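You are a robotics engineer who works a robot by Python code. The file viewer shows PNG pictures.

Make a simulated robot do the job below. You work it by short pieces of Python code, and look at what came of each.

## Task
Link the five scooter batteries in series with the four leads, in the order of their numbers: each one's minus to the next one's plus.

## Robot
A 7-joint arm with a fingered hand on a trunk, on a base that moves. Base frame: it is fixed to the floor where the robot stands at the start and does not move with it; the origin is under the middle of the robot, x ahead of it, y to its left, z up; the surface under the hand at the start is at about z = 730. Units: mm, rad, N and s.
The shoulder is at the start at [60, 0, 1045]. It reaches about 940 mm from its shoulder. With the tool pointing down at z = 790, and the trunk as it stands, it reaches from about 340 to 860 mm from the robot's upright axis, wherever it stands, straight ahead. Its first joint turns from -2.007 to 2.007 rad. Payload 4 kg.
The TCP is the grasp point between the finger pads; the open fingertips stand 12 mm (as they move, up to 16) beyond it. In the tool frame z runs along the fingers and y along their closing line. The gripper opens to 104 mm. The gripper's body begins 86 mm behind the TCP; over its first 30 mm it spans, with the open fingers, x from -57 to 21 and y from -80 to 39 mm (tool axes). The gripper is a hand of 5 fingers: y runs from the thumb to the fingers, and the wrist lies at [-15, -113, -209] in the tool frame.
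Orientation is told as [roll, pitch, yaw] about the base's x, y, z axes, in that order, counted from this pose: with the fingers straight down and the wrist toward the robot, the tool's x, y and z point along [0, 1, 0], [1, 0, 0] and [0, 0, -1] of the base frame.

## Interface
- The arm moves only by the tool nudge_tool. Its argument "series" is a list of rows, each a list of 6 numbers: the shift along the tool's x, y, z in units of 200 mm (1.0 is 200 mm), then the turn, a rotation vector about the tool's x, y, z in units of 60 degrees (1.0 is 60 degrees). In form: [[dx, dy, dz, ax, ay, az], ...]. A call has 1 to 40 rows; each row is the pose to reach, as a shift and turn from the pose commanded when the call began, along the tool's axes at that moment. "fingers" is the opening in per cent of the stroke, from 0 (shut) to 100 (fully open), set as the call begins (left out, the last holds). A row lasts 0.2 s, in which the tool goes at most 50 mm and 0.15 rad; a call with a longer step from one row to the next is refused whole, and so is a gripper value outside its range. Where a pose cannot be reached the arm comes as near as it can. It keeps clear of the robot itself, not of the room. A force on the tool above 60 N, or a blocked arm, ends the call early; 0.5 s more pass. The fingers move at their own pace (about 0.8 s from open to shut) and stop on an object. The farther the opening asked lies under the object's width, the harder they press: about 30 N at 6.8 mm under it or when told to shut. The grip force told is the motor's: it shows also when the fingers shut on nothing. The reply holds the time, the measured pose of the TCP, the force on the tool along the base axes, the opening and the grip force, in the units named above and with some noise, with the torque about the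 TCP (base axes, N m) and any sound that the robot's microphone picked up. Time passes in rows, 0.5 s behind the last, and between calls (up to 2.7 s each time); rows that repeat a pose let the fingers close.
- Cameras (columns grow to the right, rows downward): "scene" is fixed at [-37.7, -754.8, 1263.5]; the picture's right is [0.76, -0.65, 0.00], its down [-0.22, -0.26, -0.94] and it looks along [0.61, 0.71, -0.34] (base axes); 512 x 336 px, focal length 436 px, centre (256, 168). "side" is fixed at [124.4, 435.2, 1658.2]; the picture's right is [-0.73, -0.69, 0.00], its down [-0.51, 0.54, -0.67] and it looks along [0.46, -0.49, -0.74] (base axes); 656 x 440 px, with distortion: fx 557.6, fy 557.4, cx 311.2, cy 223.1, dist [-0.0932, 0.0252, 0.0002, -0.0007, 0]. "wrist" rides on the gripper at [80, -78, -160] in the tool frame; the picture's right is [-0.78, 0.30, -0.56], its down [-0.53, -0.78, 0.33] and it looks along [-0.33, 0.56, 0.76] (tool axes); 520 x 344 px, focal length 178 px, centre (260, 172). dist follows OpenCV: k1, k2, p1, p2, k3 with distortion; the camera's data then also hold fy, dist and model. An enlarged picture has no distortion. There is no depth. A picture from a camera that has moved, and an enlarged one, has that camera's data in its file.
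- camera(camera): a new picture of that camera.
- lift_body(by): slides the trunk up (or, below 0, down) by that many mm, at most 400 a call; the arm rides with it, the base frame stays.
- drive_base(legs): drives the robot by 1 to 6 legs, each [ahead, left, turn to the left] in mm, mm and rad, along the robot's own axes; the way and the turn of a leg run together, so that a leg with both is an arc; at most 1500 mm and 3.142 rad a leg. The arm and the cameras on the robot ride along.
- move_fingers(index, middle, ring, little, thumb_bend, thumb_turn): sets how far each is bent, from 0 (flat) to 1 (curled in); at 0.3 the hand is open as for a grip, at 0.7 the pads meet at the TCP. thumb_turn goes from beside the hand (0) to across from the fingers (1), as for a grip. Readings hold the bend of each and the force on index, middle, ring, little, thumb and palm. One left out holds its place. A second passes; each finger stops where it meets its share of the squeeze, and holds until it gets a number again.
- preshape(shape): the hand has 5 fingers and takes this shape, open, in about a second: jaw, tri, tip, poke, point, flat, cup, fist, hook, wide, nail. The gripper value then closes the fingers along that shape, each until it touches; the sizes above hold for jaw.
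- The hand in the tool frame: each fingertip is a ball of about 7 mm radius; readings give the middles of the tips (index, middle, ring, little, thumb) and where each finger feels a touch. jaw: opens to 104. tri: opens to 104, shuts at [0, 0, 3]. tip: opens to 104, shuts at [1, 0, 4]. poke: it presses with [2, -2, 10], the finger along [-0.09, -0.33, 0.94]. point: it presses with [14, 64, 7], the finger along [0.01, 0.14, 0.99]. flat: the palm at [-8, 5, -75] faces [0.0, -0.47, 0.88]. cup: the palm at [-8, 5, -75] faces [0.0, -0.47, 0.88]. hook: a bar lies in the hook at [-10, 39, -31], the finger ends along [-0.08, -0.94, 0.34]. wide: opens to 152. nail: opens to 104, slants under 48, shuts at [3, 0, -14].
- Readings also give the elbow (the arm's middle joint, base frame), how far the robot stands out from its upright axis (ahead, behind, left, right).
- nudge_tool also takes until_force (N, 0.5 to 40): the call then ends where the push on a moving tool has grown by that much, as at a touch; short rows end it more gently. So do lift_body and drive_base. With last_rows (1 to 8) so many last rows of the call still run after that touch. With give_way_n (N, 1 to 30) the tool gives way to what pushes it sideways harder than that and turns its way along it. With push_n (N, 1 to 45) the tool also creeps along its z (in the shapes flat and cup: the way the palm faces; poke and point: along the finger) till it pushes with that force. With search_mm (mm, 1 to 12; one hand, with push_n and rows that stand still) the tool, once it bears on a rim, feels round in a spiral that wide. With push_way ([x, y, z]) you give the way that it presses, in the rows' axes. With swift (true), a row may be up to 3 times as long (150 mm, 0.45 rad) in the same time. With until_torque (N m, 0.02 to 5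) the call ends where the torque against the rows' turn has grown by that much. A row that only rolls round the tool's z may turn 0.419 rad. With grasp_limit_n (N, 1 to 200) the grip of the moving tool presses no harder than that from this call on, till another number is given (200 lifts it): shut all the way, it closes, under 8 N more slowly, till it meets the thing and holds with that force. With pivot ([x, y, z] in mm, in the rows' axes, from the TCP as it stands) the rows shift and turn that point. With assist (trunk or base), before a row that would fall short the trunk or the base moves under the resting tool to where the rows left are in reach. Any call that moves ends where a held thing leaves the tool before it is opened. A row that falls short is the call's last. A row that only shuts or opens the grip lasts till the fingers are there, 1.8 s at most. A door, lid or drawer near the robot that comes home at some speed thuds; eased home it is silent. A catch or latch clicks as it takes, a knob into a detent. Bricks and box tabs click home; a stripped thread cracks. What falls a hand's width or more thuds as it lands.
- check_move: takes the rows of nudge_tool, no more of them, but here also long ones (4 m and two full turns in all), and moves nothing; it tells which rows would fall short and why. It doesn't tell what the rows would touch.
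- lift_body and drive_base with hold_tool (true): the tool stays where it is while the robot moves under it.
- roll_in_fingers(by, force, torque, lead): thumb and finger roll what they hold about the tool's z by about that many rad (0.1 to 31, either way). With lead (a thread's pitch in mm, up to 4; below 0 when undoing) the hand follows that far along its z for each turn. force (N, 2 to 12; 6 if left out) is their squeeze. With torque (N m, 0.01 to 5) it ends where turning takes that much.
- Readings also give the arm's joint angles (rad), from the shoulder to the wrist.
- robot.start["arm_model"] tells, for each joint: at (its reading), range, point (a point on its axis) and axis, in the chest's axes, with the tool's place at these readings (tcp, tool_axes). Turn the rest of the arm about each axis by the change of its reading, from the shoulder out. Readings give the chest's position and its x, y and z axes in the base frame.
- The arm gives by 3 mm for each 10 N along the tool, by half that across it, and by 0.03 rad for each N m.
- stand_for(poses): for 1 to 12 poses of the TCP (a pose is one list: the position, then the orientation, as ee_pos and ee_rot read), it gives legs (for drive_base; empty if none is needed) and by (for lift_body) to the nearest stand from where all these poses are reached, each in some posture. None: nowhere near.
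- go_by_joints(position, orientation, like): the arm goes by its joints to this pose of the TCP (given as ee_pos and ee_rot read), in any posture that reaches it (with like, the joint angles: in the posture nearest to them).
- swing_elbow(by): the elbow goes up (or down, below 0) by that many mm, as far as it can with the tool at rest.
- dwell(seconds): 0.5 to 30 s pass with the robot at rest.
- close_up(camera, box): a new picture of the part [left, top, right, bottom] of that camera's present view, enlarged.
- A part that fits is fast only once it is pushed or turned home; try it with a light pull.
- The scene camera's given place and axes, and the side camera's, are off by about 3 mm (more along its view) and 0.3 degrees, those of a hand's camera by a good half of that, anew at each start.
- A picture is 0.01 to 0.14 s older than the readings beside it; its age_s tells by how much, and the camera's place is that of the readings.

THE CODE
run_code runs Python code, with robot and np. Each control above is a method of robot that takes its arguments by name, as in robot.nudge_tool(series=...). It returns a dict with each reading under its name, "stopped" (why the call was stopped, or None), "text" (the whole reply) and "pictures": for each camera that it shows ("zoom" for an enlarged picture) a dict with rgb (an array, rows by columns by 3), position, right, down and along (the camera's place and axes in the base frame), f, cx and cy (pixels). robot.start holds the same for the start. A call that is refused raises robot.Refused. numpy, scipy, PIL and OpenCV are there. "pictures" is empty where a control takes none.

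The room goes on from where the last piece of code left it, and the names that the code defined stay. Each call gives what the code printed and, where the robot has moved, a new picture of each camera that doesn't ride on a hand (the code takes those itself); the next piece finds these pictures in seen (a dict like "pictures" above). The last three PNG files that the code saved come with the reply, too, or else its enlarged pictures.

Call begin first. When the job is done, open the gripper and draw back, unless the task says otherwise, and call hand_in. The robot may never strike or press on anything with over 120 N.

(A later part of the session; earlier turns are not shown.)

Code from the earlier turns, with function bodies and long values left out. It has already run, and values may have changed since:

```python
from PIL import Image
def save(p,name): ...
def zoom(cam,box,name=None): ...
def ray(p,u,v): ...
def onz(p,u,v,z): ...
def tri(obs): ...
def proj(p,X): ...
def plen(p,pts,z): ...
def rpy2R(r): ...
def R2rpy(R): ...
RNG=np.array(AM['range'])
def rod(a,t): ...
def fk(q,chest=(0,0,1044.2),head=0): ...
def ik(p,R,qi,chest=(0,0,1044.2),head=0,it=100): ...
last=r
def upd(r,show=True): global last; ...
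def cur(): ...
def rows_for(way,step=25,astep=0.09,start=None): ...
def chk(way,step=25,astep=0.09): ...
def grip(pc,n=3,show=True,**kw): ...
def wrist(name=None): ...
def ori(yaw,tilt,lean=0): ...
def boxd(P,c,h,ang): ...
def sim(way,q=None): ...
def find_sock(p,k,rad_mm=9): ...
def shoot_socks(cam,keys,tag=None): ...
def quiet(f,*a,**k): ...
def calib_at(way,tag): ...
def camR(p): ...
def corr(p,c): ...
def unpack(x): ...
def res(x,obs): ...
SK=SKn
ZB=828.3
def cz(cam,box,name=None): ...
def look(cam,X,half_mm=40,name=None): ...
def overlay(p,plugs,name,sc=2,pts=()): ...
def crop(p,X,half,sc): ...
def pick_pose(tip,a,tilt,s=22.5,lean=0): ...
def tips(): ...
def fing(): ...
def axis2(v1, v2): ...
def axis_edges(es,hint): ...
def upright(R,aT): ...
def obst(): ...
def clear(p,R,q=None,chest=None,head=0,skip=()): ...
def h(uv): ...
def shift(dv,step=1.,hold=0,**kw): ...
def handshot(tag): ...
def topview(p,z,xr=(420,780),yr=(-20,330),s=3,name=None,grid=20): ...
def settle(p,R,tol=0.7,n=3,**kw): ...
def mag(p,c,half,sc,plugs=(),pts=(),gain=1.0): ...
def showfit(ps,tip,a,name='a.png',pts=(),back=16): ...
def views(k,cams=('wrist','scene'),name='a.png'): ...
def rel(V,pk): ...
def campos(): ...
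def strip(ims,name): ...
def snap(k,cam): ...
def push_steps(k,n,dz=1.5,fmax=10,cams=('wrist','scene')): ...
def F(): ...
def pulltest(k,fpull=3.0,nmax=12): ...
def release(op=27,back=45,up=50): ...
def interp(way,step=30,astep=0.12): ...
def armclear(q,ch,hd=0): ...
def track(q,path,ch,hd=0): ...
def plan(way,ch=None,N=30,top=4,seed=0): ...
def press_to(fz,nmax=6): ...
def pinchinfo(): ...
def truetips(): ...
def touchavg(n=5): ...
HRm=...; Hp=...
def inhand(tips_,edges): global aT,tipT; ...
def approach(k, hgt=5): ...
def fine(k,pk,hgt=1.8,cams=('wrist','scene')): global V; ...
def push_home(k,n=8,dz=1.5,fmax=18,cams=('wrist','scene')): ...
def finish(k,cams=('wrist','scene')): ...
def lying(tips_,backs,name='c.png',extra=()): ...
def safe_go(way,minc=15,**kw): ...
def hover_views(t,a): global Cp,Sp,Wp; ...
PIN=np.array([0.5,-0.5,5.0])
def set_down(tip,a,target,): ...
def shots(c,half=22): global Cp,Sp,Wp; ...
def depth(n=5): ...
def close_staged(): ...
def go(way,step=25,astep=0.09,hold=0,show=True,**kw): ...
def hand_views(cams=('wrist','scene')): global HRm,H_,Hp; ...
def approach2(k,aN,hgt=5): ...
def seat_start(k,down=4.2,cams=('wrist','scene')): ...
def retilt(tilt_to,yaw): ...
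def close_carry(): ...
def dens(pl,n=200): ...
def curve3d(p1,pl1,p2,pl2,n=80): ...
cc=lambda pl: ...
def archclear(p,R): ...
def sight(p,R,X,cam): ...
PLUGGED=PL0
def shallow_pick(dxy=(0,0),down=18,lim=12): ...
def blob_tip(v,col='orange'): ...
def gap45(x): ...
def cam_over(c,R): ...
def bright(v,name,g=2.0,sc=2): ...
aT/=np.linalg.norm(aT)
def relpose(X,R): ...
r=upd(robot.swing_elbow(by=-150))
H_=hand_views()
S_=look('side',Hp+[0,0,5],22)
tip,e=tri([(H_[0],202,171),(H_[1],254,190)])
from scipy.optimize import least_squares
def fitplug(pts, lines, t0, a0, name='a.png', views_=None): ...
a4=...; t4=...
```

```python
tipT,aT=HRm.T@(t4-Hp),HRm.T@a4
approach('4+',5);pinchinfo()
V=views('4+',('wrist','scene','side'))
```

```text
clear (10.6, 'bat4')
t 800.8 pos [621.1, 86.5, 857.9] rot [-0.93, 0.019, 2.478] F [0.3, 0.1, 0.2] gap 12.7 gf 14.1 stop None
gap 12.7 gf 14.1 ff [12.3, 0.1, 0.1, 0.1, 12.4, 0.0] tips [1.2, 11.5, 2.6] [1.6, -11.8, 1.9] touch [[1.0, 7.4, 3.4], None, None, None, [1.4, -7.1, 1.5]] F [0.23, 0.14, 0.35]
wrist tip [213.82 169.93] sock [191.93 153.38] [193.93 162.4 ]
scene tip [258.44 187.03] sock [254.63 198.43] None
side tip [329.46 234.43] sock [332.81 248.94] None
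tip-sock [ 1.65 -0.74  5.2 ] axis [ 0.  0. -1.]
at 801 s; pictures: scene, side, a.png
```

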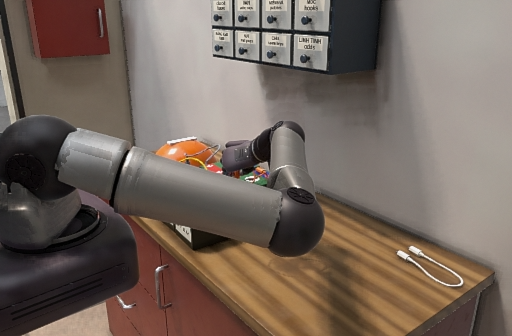

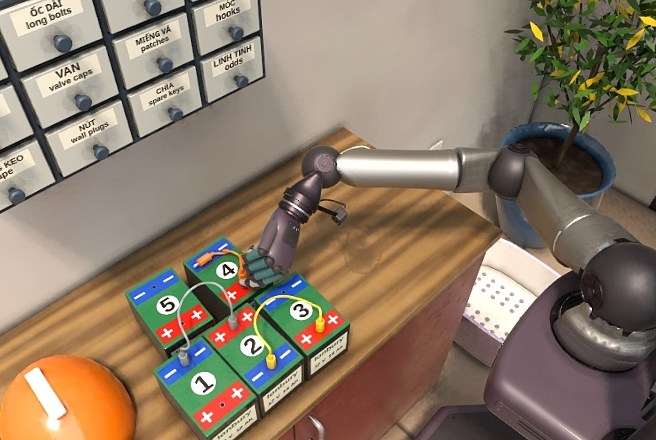

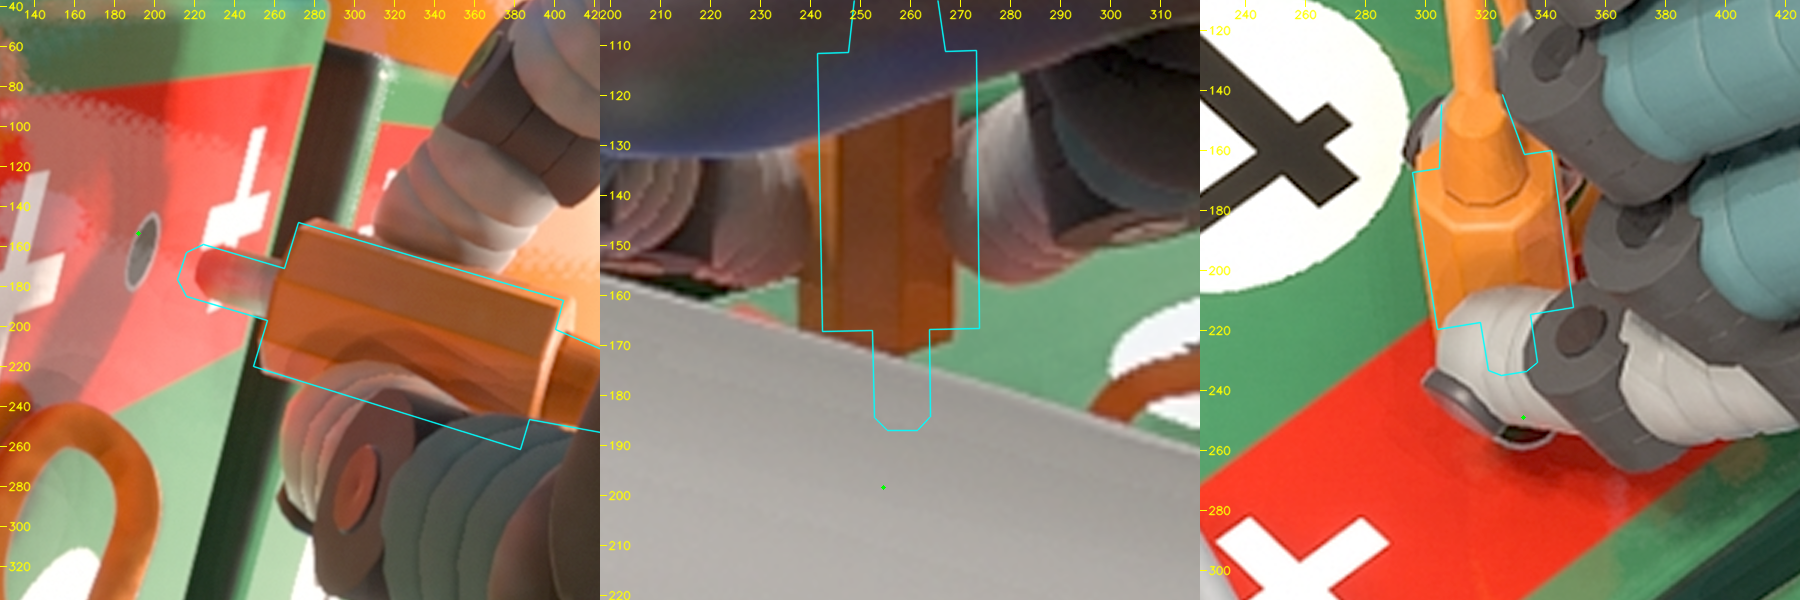

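```python
r=upd(robot.swing_elbow(by=-60));print(r['elbow'],r['joint angles'],clear(*cur(),np.array(r['joint angles']),r['chest position']))
shift([0,0,0],hold=3) if False else None
V=views('4+',('wrist','scene','side'))
```

```text
t 801.5 pos [619.9, 88.1, 858.3] rot [-0.93, 0.019, 2.478] F [-0.1, 0.1, -1.1] gap 12.7 gf 13.4 stop None
[362.3, -353.3, 958.9] [0.667, 1.913, 1.717, 1.503, -1.047, 1.038, -2.234] (26.2, 'bat4')
wrist tip [220.45 161.33] sock [192.12 151.6 ] [192.23 156.22]
scene tip [254.02 185.82] sock [254.63 198.43] [254.46 199.05]
side tip [328.05 238.99] sock [332.81 248.94] [318.52 248.44]
tip-sock [0.45 0.86 5.6 ] axis [ 0.  0. -1.]
at 802 s; pictures: scene, side, a.png
```

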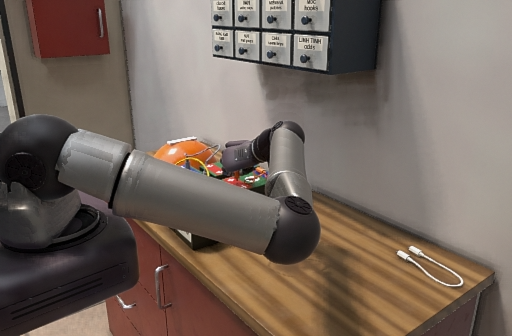

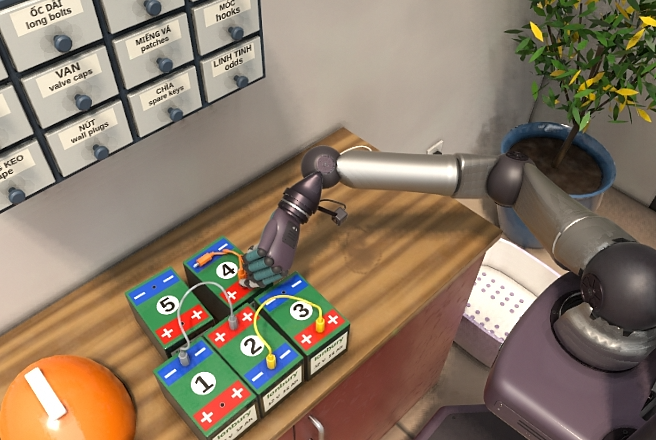

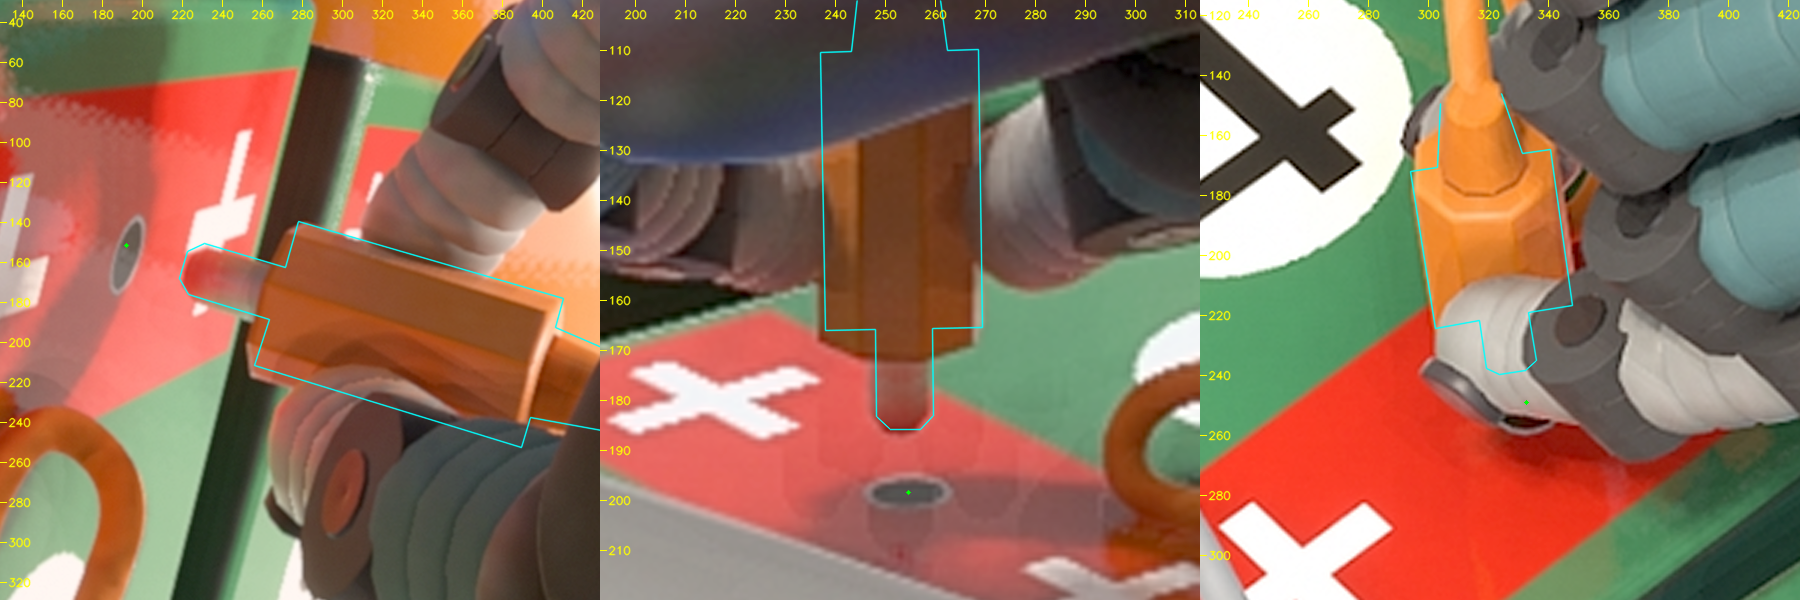

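```python
d=rel(V,{'wrist':((219,164),(192.2,156.2)),'scene':((252.7,186.7),(254.5,198.7))})
shift([0,-0.9,-3.7],step=1,hold=3,until_force=3)
V=views('4+',('wrist','scene','side'))
```

```text
tip [622.8   91.8  832.84] [0.26, 0.26] sock [622.44  90.21 827.76] [0.3, 0.3] d [0.36 1.59 5.08]
t 803.1 pos [620.9, 85.9, 853.3] rot [-0.93, 0.019, 2.478] F [-0.2, 0.6, 0.1] gap 12.7 gf 14.2 stop None
wrist tip [188.17 160.06] sock [189.51 150.76] [188.82 162.07]
scene tip [259.09 197.23] sock [254.63 198.43] [256.62 199.06]
side tip [332.73 242.51] sock [332.81 248.94] None
tip-sock [ 1.45 -1.34  0.6 ] axis [ 0.  0. -1.]
at 803 s; pictures: scene, side, a.png
```

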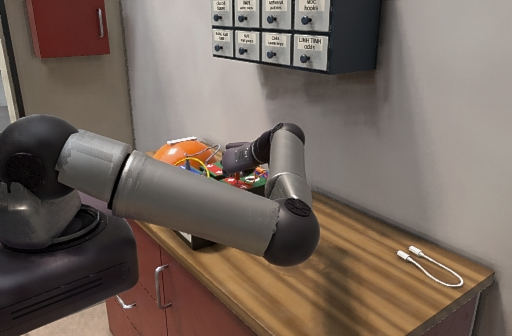

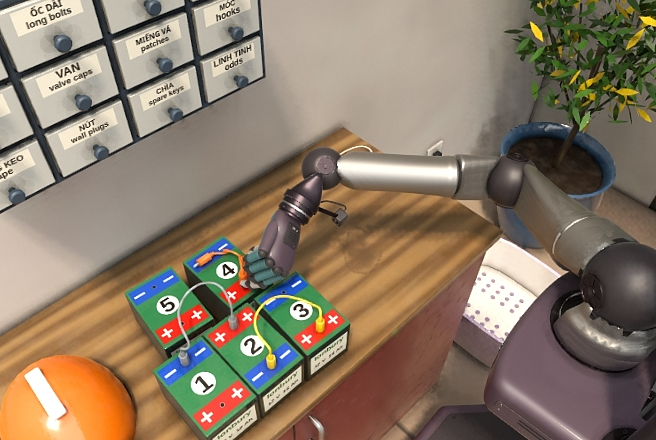

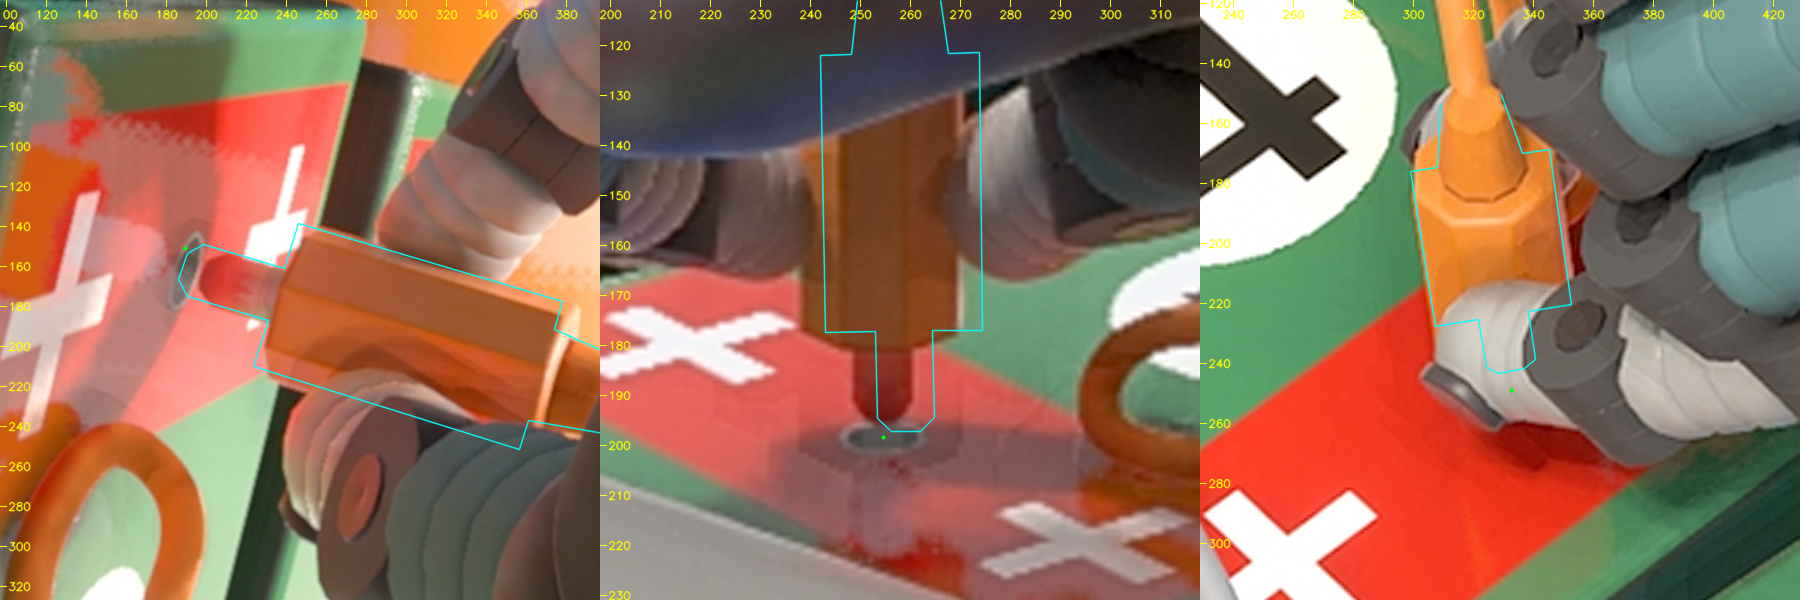

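```python
seat_start('4+',down=3.6)
```

```text
mouth gap 12.8 gf 13.6 ff [12.1, 0.0, 0.0, 0.1, 12.6, 0.0] tips [1.2, 11.5, 2.6] [1.1, -12.2, 2.5] touch [[0.4, 6.6, 2.8], None, None, None, [1.6, -7.2, 2.7]] F [0.01, 0.2, 0.69]
14 gap 12.8 gf 14.2 ff [12.6, 0.0, 0.1, 0.1, 12.5, 0.0] tips [1.2, 11.5, 2.6] [1.2, -12.1, 2.1] touch [[1.6, 6.6, 3.1], None, None, None, [0.5, -6.5, 1.7]] F [-0.03, 0.24, 2.86]
30 gap 10.5 gf 30.3 ff [27.0, 0.1, 0.0, 0.1, 26.7, 0.0] tips [1.2, 11.5, 2.6] [1.3, -11.7, 2.0] touch [[0.7, 7.6, 3.3], None, None, None, [0.5, -7.0, 1.5]] F [0.0, 0.64, 2.33]
push gap 10.0 gf 30.2 ff [27.0, 0.0, 0.0, 0.0, 27.4, 0.0] tips [1.2, 11.5, 2.6] [1.3, -11.7, 2.0] touch [[1.8, 7.7, 2.6], None, None, None, [1.5, -7.4, 2.1]] F [-0.02, -0.4, 4.29]
at 809 s; pictures: scene, side, b.png
```

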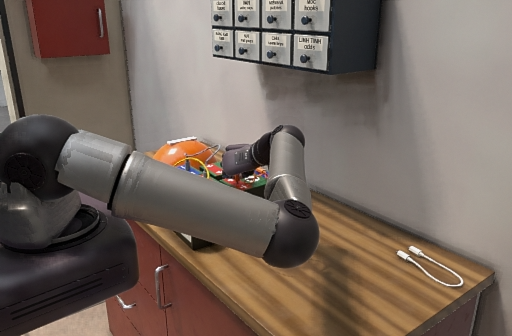

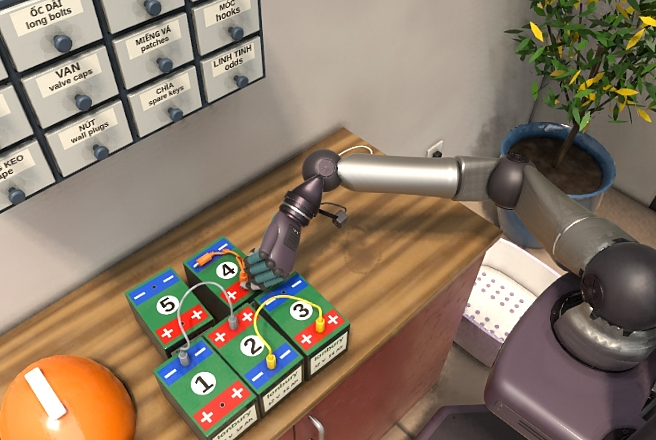

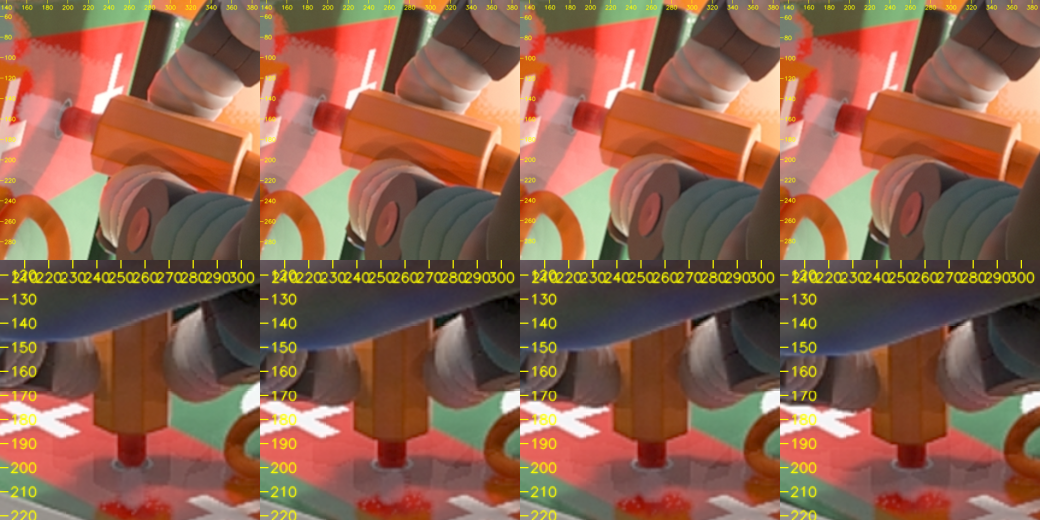

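```python
print(push_home('4+'))
```

```text
0 [620.6, 86.7, 848.2] F [-0.03, -0.3, 5.2] gap 10.0 30.0 None
1 [618.7, 86.8, 846.5] F [-0.6, -0.02, 6.57] gap 10.0 30.2 None
2 [618.9, 86.8, 846.1] F [-1.22, 0.16, 7.9] gap 10.0 30.5 None
3 [620.4, 88.2, 845.9] F [-1.02, -0.09, 9.9] gap 10.0 29.8 None
4 [620.3, 87.7, 845.5] F [-0.06, -0.25, 12.22] gap 10.0 29.7 None
['heard: snap']
5 [620.8, 86.7, 842.4] F [-0.76, 0.51, 12.2] gap 10.0 29.4 None
True
at 816 s; pictures: scene, side, b.png
```

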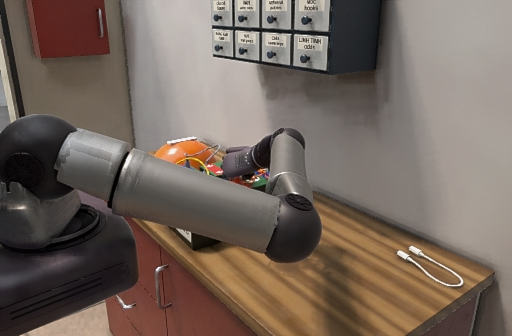

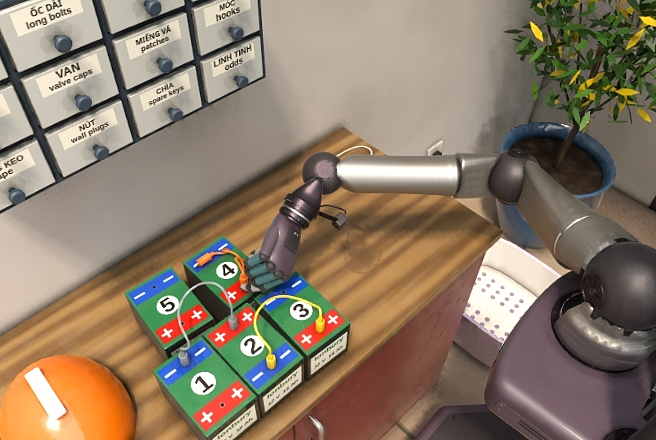

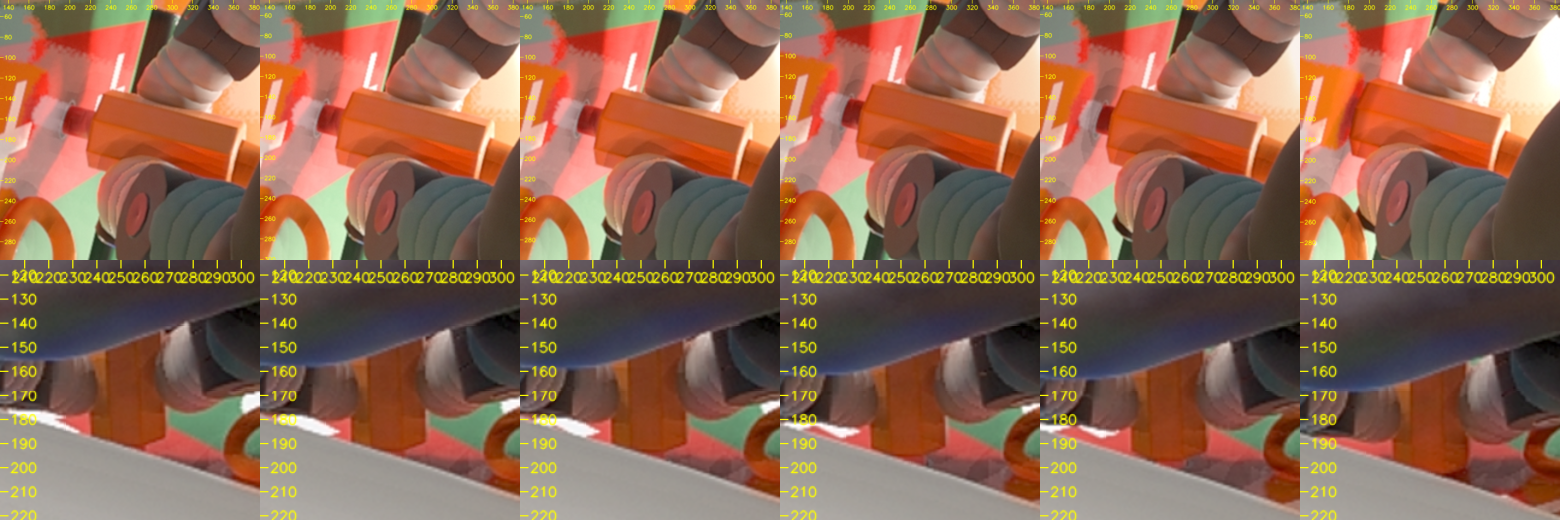

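```python
finish('4+')
look('wrist',SK['4+']+[30,-5,15],60,'b.png');look('side',[670,85,850],50,'c.png');
```

```text
[0.16, 0.09, 10.64]
[-0.88, 0.32, 10.72]
[0.53, 0.38, 12.8]
[0.31, -0.58, 13.61]
pull log [np.float64(13.3), np.float64(10.2), np.float64(5.4), np.float64(-2.4)] [619.7, 86.0, 840.8]
rest [ 2.34 -0.65  1.3 ]
at 828 s; pictures: scene, side, a.png, b.png, c.png
```

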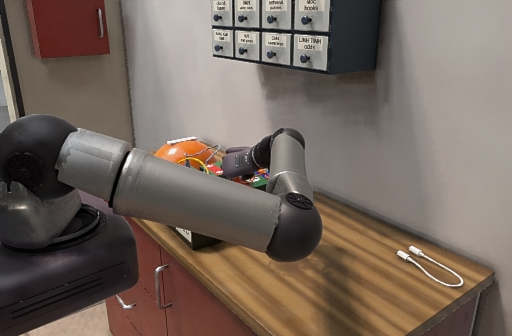

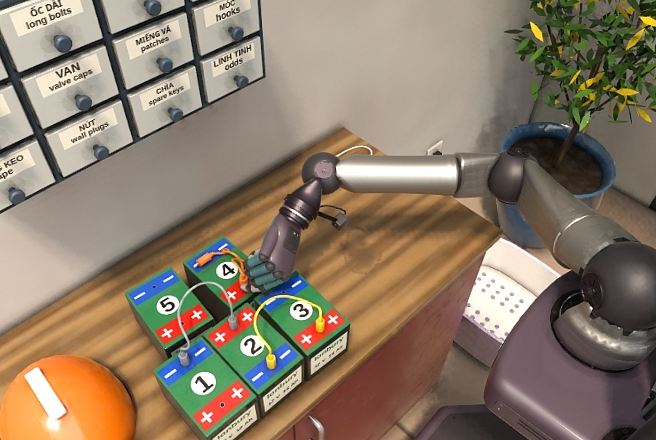

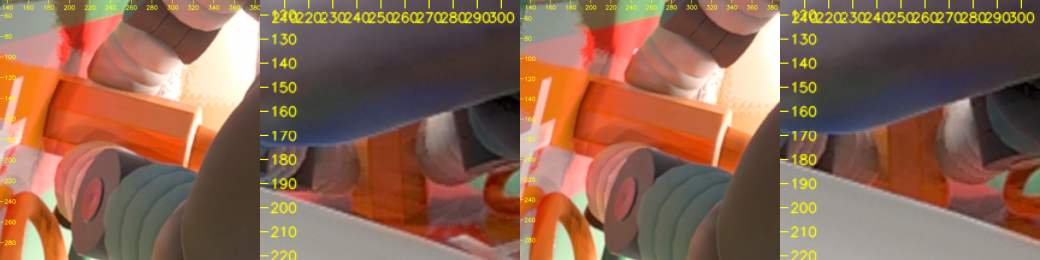

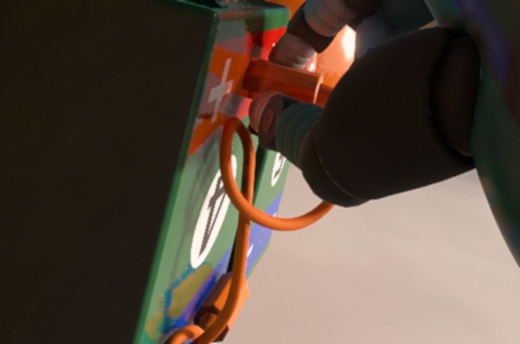

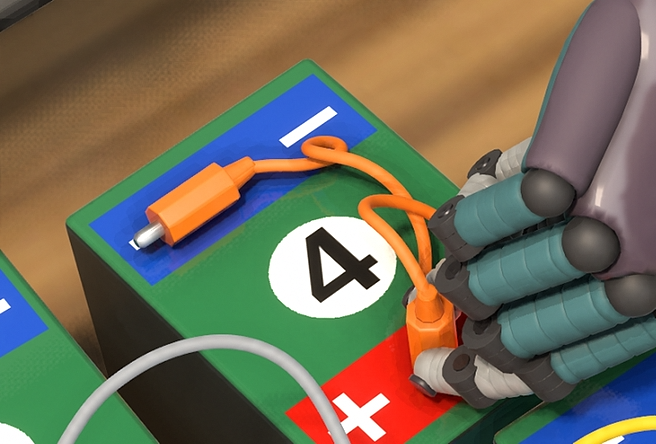

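```python
release(25,30,75)
PLUGGED.append('4+')
Sp=look('side',[690,85,845],35,'a.png');Wp=look('wrist',[680,85,840],70,'b.png')
print(last['joint angles'],last['elbow'])
```

```text
t 834.8 pos [604.9, 67.5, 934.9] rot [-0.931, 0.017, 2.478] F [0.6, 0.5, -0.4] gap 26.3 gf 0.1 stop None
[0.733, 1.752, 1.752, 1.595, -0.92, 1.056, -2.147] [361.4, -379.8, 1011.3]
at 835 s; pictures: scene, side, a.png, b.png
```

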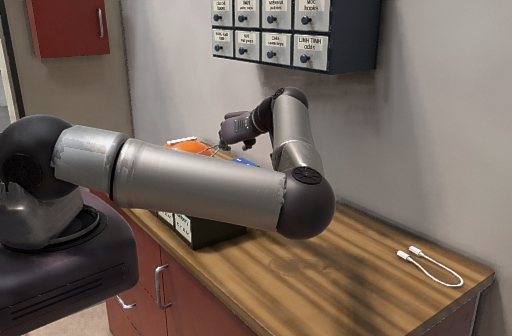

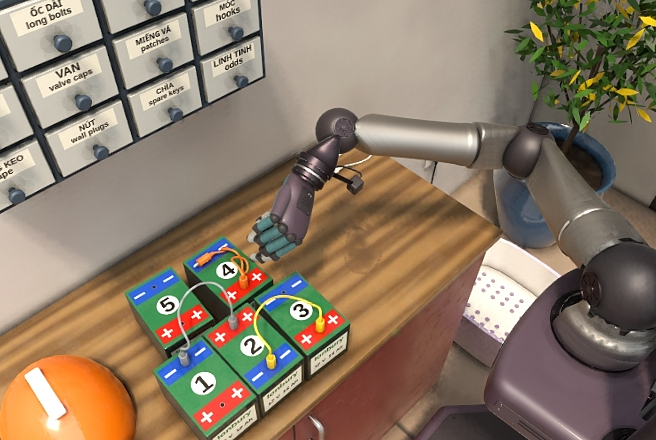

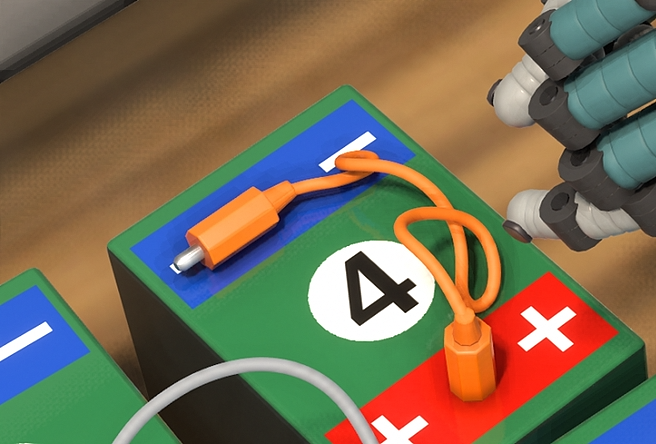

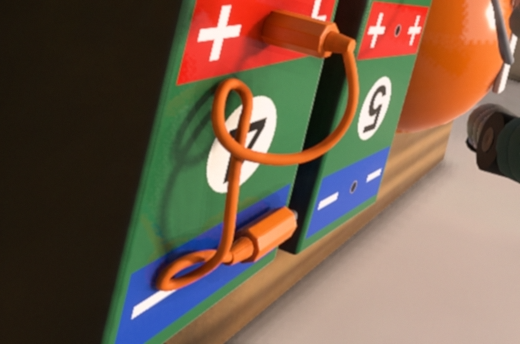

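```python
print(onz(Sp,176,266,835.3),onz(Sp,290,191,835.3))
way=[(np.array([640,70,935.]),ori(95,-30)),(np.array([675,75,925.]),ori(45,0)),(np.array([715,85,895.]),ori(-5,25))]
for w in way: print(clear(*w),archclear(*w))
safe_go(way,step=15,astep=0.09,hold=2)
print(last['joint angles'],last['elbow'])
c=np.array([717,100,835.])
Wp=look('wrist',c,30,'a.png');Sp=look('side',c,25,'b.png');Cp=look('scene',c,25,'c.png')
```

```text
[717.82 125.79 835.3 ] [715.21  81.75 835.3 ]
(58.2, 'plug4+') {'gray': 63, 'yellow': 96}
(61.4, 'cab') {'gray': 89, 'yellow': 131}
(61.0, 'plug4+') {'gray': 97, 'yellow': 141}
sim: clear (57.4, 'plug4+') err 0.0001 q [-0.03  0.84  0.37  1.52 -1.03  0.12  1.4 ]
t 842.6 pos [716.1, 87.4, 894.1] rot [0.432, 0.001, -0.086] F [-0.4, -0.8, -0.4] gap 26.3 gf 0.1 stop None
[-0.035, 0.836, 0.368, 1.518, -1.025, 0.122, 1.393] [364.3, -140.6, 1307.1]
at 843 s; pictures: scene, side, a.png, b.png, c.png
```

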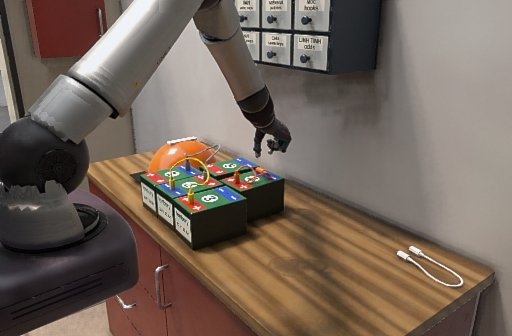

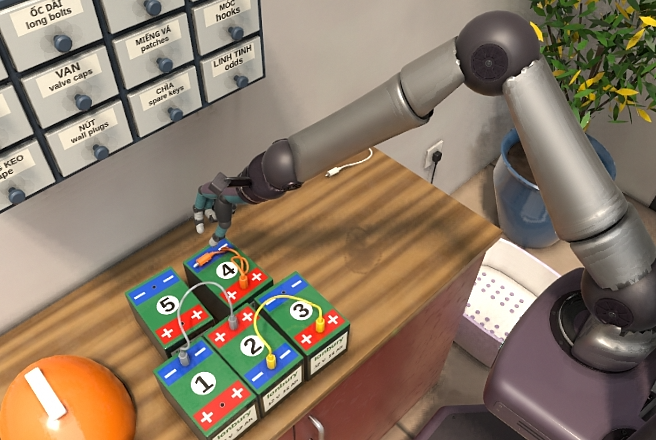

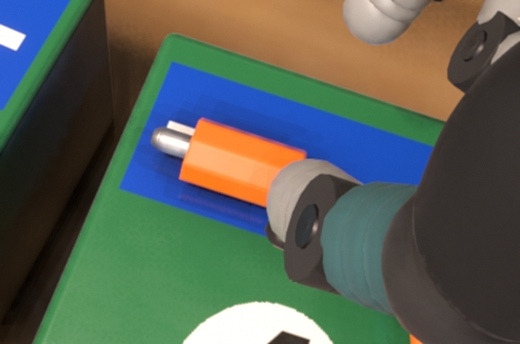

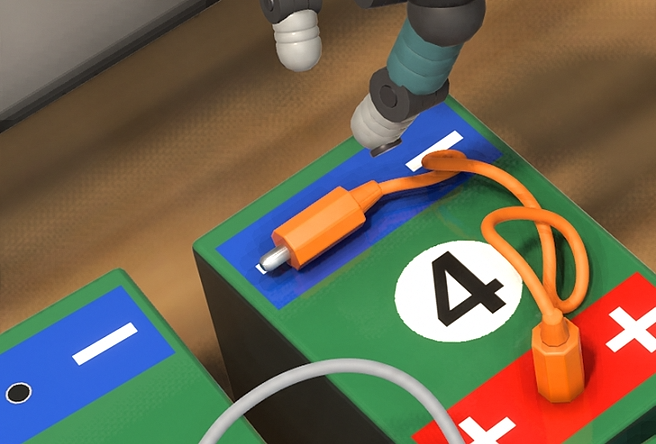

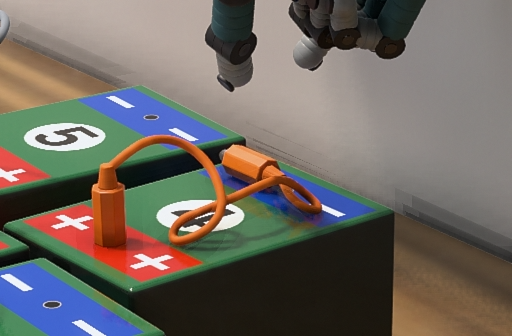

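```python
tA,aA=lying([(Wp,151,137),(Sp,263,267),(Cp,219,154)],[(Sp,378,188),(Cp,276,172)],'b.png')
aA[2]=0;aA/=np.linalg.norm(aA);tA[2]=ZB+7
pg,Rg,yaw=pick_pose(tA,aA,28);print(pg,yaw)
grip(23,n=2,show=False)
safe_go([(pg+[0,0,16],Rg)],step=5,astep=0.05,hold=3,until_force=3,minc=5)
hover_views(tA,aA)
```

```text
tip [717.1  126.19 835.72] [0.69, 0.29, 0.65] back [712.96  82.48 839.6 ] [0.32, 0.32] len 44.1 yaw -5.4 mid [714.99 103.88 837.7 ]
[715.22 100.97 839.48] -5.410467963692668
sim: clear (31.8, 'bat4') err 0.0001 q [-0.22  0.9   0.11  1.51 -0.99 -0.07  1.53]
t 846.1 pos [715.5, 103.0, 855.4] rot [0.491, 0.0, -0.094] F [0.6, -0.1, 0.8] gap 24.9 gf 0.1 stop None
tips mid - plug mid [ 0.15  2.2  15.33] in tool y -0.06038071136880026 along 2.2076404738534734
at 846 s; pictures: scene, side, b.png, a.png
```

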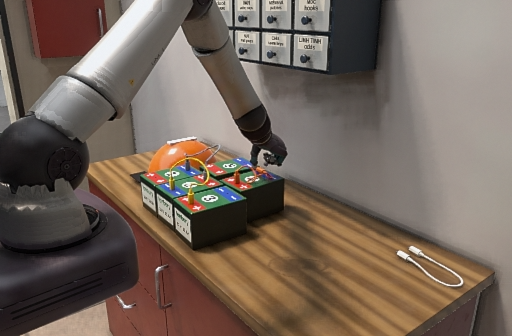

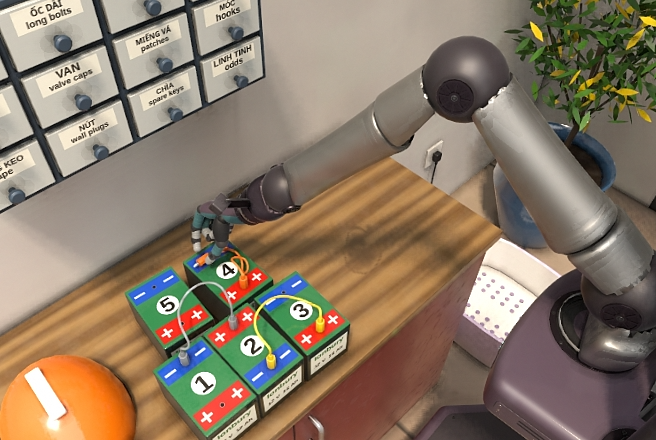

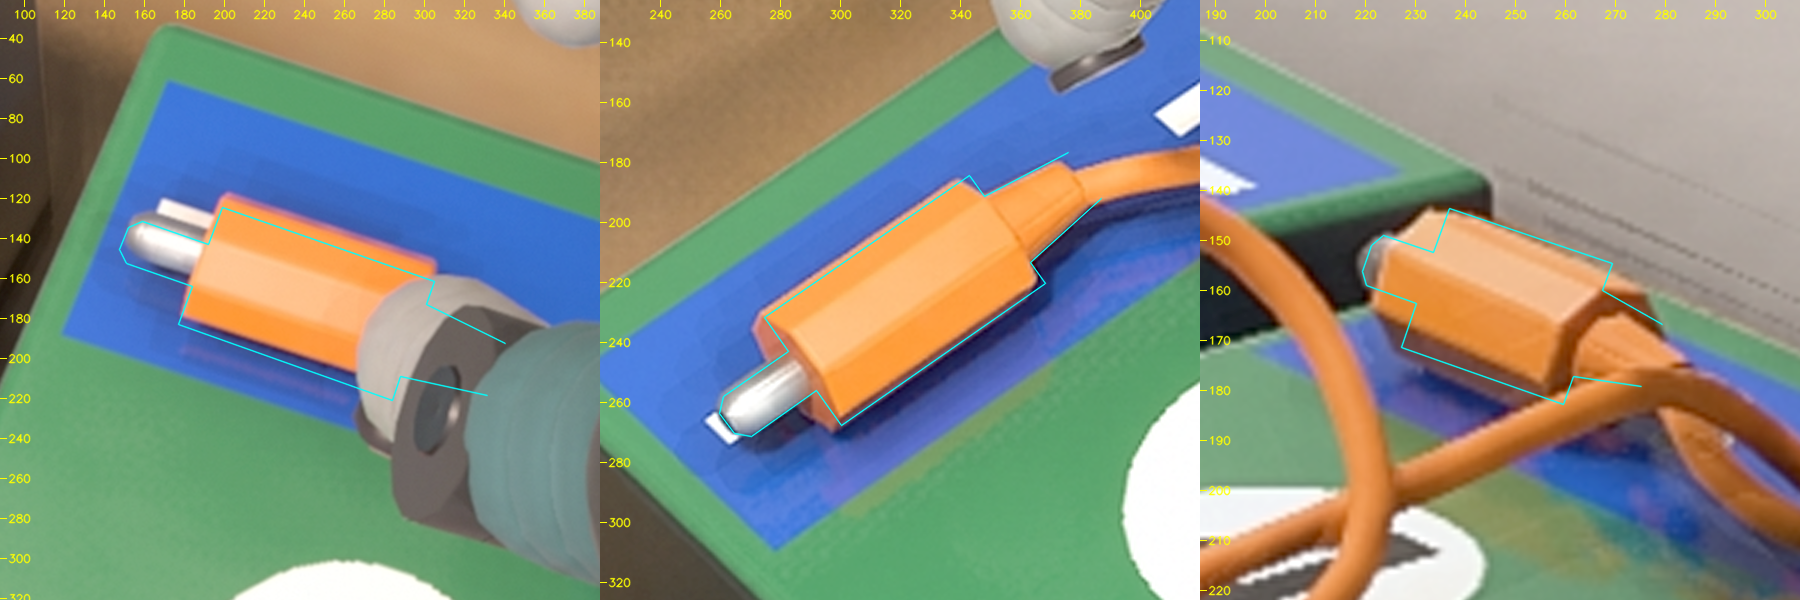

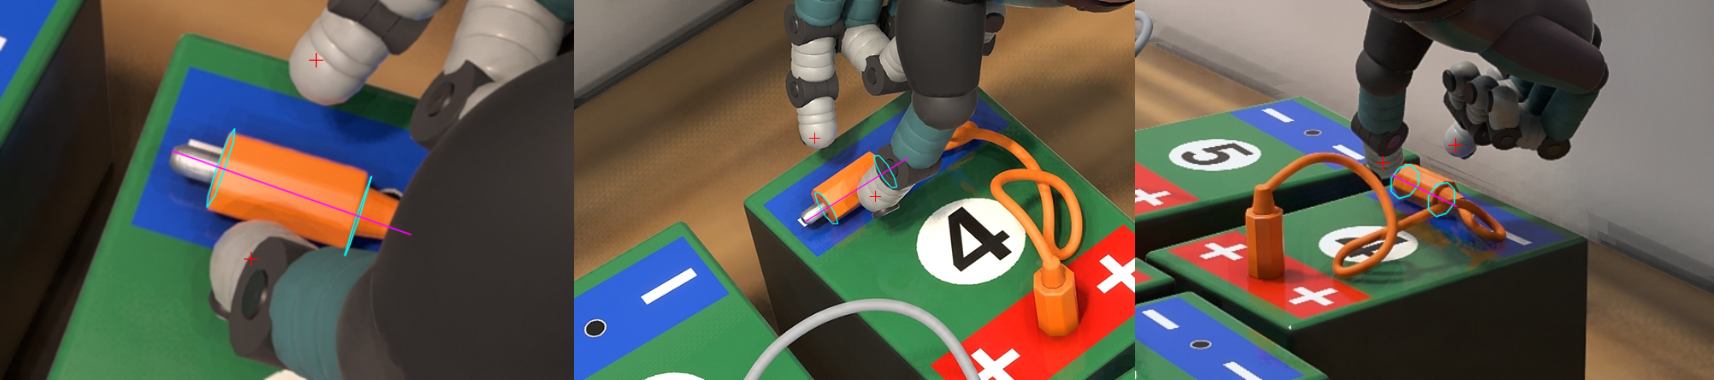

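```python
shallow_pick((0.5,-1.0),down=19,lim=12)
p,R=cur();c=p+R@PIN
Wp=look('wrist',c,25);Sp=look('side',c,25);Cp=look('scene',c,25)
showfit([Wp,Sp,Cp],c+aA*22.5,aA,'a.png',back=22)
```

```text
t 848.7 pos [717.0, 100.9, 841.7] rot [0.488, 0.001, -0.095] F [0.0, -1.0, 0.9] gap 25.3 gf 0.0 stop stopped in row 10: the force on the tool changed by as much as was asked; the commanded pose now lies on the row's line, as far along as the tool got
press [-0.05 -0.32  2.98] [714.8, 101.2, 839.8] [0.0, 0.0, 0.1, 0.0, 2.9, 0.0] [None, None, None, None, [-5.9, -20.8, 11.5]]
gap 12.6 gf 5.2 ff [4.7, 0.1, 0.0, 0.1, 6.2, 0.0] tips [0.8, 12.9, 4.3] [0.7, -12.1, 3.1] touch [[0.5, 8.2, 4.1], None, None, None, [-0.7, -8.6, 6.1]] F [-0.63, -0.12, 2.35]
gap 12.6 gf 5.6 ff [4.6, 0.0, 0.0, 0.1, 4.5, 0.0] tips [0.8, 12.9, 4.3] [-0.2, -12.1, 2.6] touch [[0.2, 8.0, 3.9], None, None, None, [0.8, -6.5, 4.0]] F [-0.06, -0.41, -0.2]
at 856 s; pictures: scene, side, a.png
```

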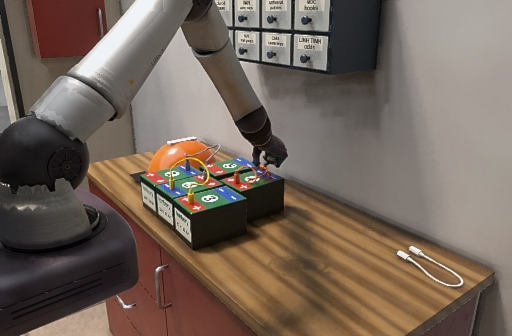

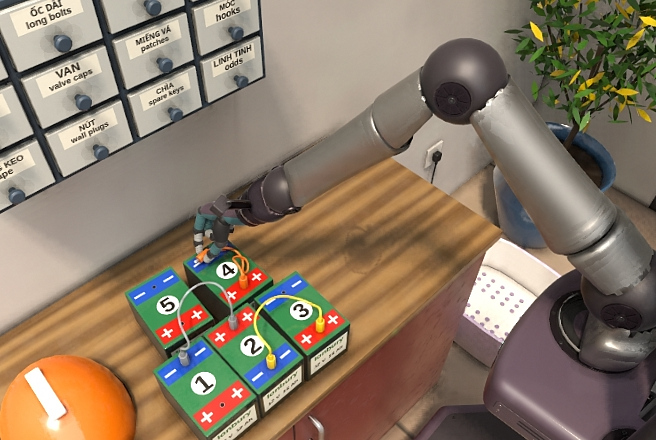

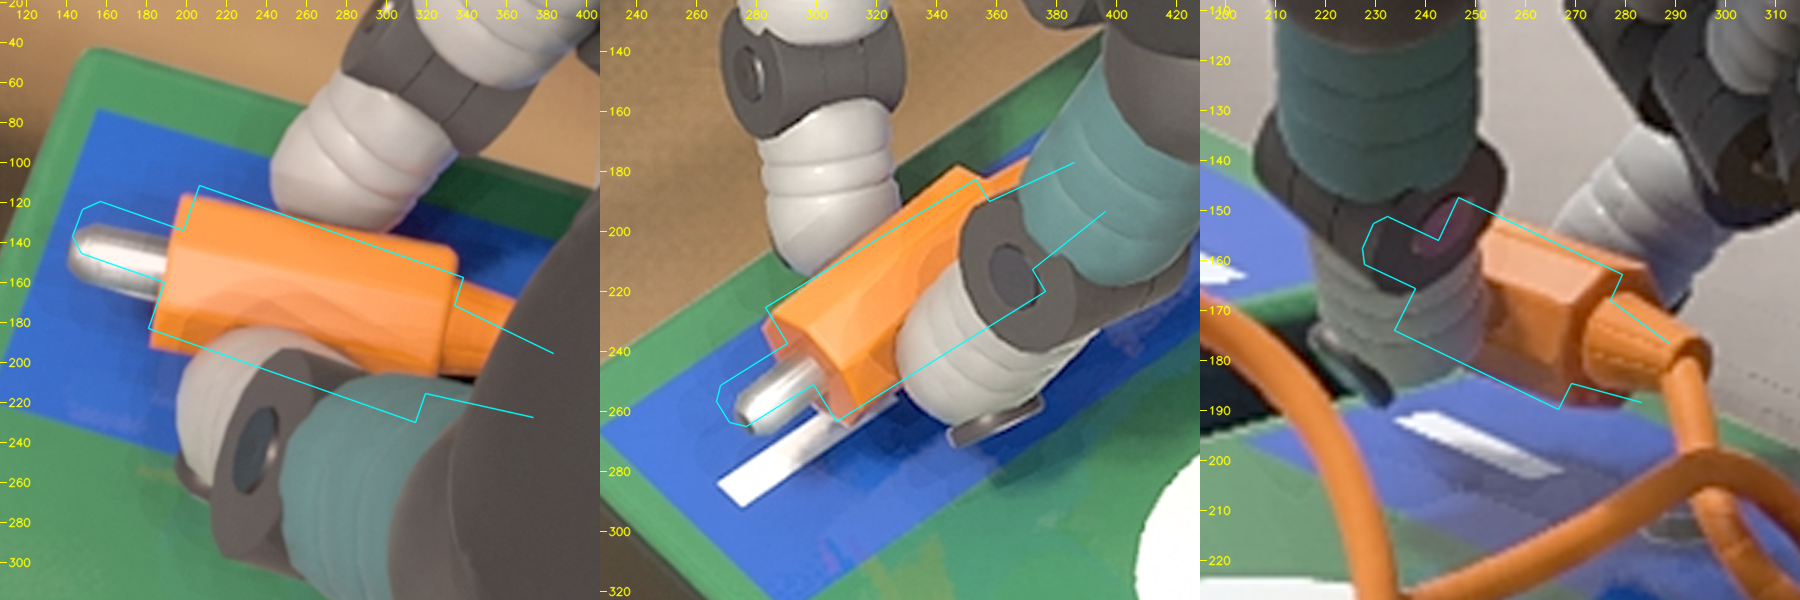

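```python
t1,a1=fitplug([(Wp,141,146,0),(Sp,274,263,0),(Cp,292,179,45.5)],[(Wp,(197,116),(333,141)),(Wp,(192,143),(328,170))],c+aA*22.5,aA,'b.png',[Wp,Sp,Cp])
tT=R.T@(t1-p);aT1=R.T@a1;midT=tT-22.5*aT1
yw=np.degrees(np.arctan2(a1[1],a1[0]))-90;pt=np.degrees(np.arcsin(-a1[2]));print(tT,aT1,midT,yw,pt)
R2=ori(-5.4+(-5-yw),28+np.clip(pt,-4,4))
way=[(np.array([702,147.3,843.])-R2@midT,R2)]
safe_go(way,minc=3,step=3,astep=0.03,hold=2,until_force=3);pinchinfo()
p,R=cur();c=p+R@midT;print(c)
Wp=look('wrist',c,25);Sp=look('side',c,25);Cp=look('scene',c,25)
showfit([Wp,Sp,Cp],p+R@tT,R@aT1,'a.png',back=22)
```

```text
tip [714.28 125.51 848.41] a [-0.07  1.    0.01] res [ 0.3  0.2  0.1 -0.4 -0.2 -0.2  0.1 -0.1  0.1 -0.5  0.4]
[20.78 -4.05 14.05] [ 0.88 -0.16  0.45] [ 1.02 -0.42  3.92] 3.962034072352381 -0.7714325426438804
sim: clear (22.4, 'bat4') err 0.0 q [-0.62  0.93 -0.26  1.51 -0.62 -0.06  1.59]
t 859.6 pos [701.2, 145.5, 847.4] rot [0.476, 0.0, -0.249] F [0.0, 0.5, 0.0] gap 13.4 gf 5.4 stop None
gap 13.4 gf 5.4 ff [4.3, 0.0, 0.1, 0.0, 4.3, 0.0] tips [0.8, 12.9, 4.3] [1.9, -11.1, 2.9] touch [[0.6, 8.9, 3.9], None, None, None, [0.5, -7.6, 4.9]] F [0.11, -0.16, -0.54]
[701.46 148.22 844.38]
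at 860 s; pictures: scene, side, b.png, a.png
```

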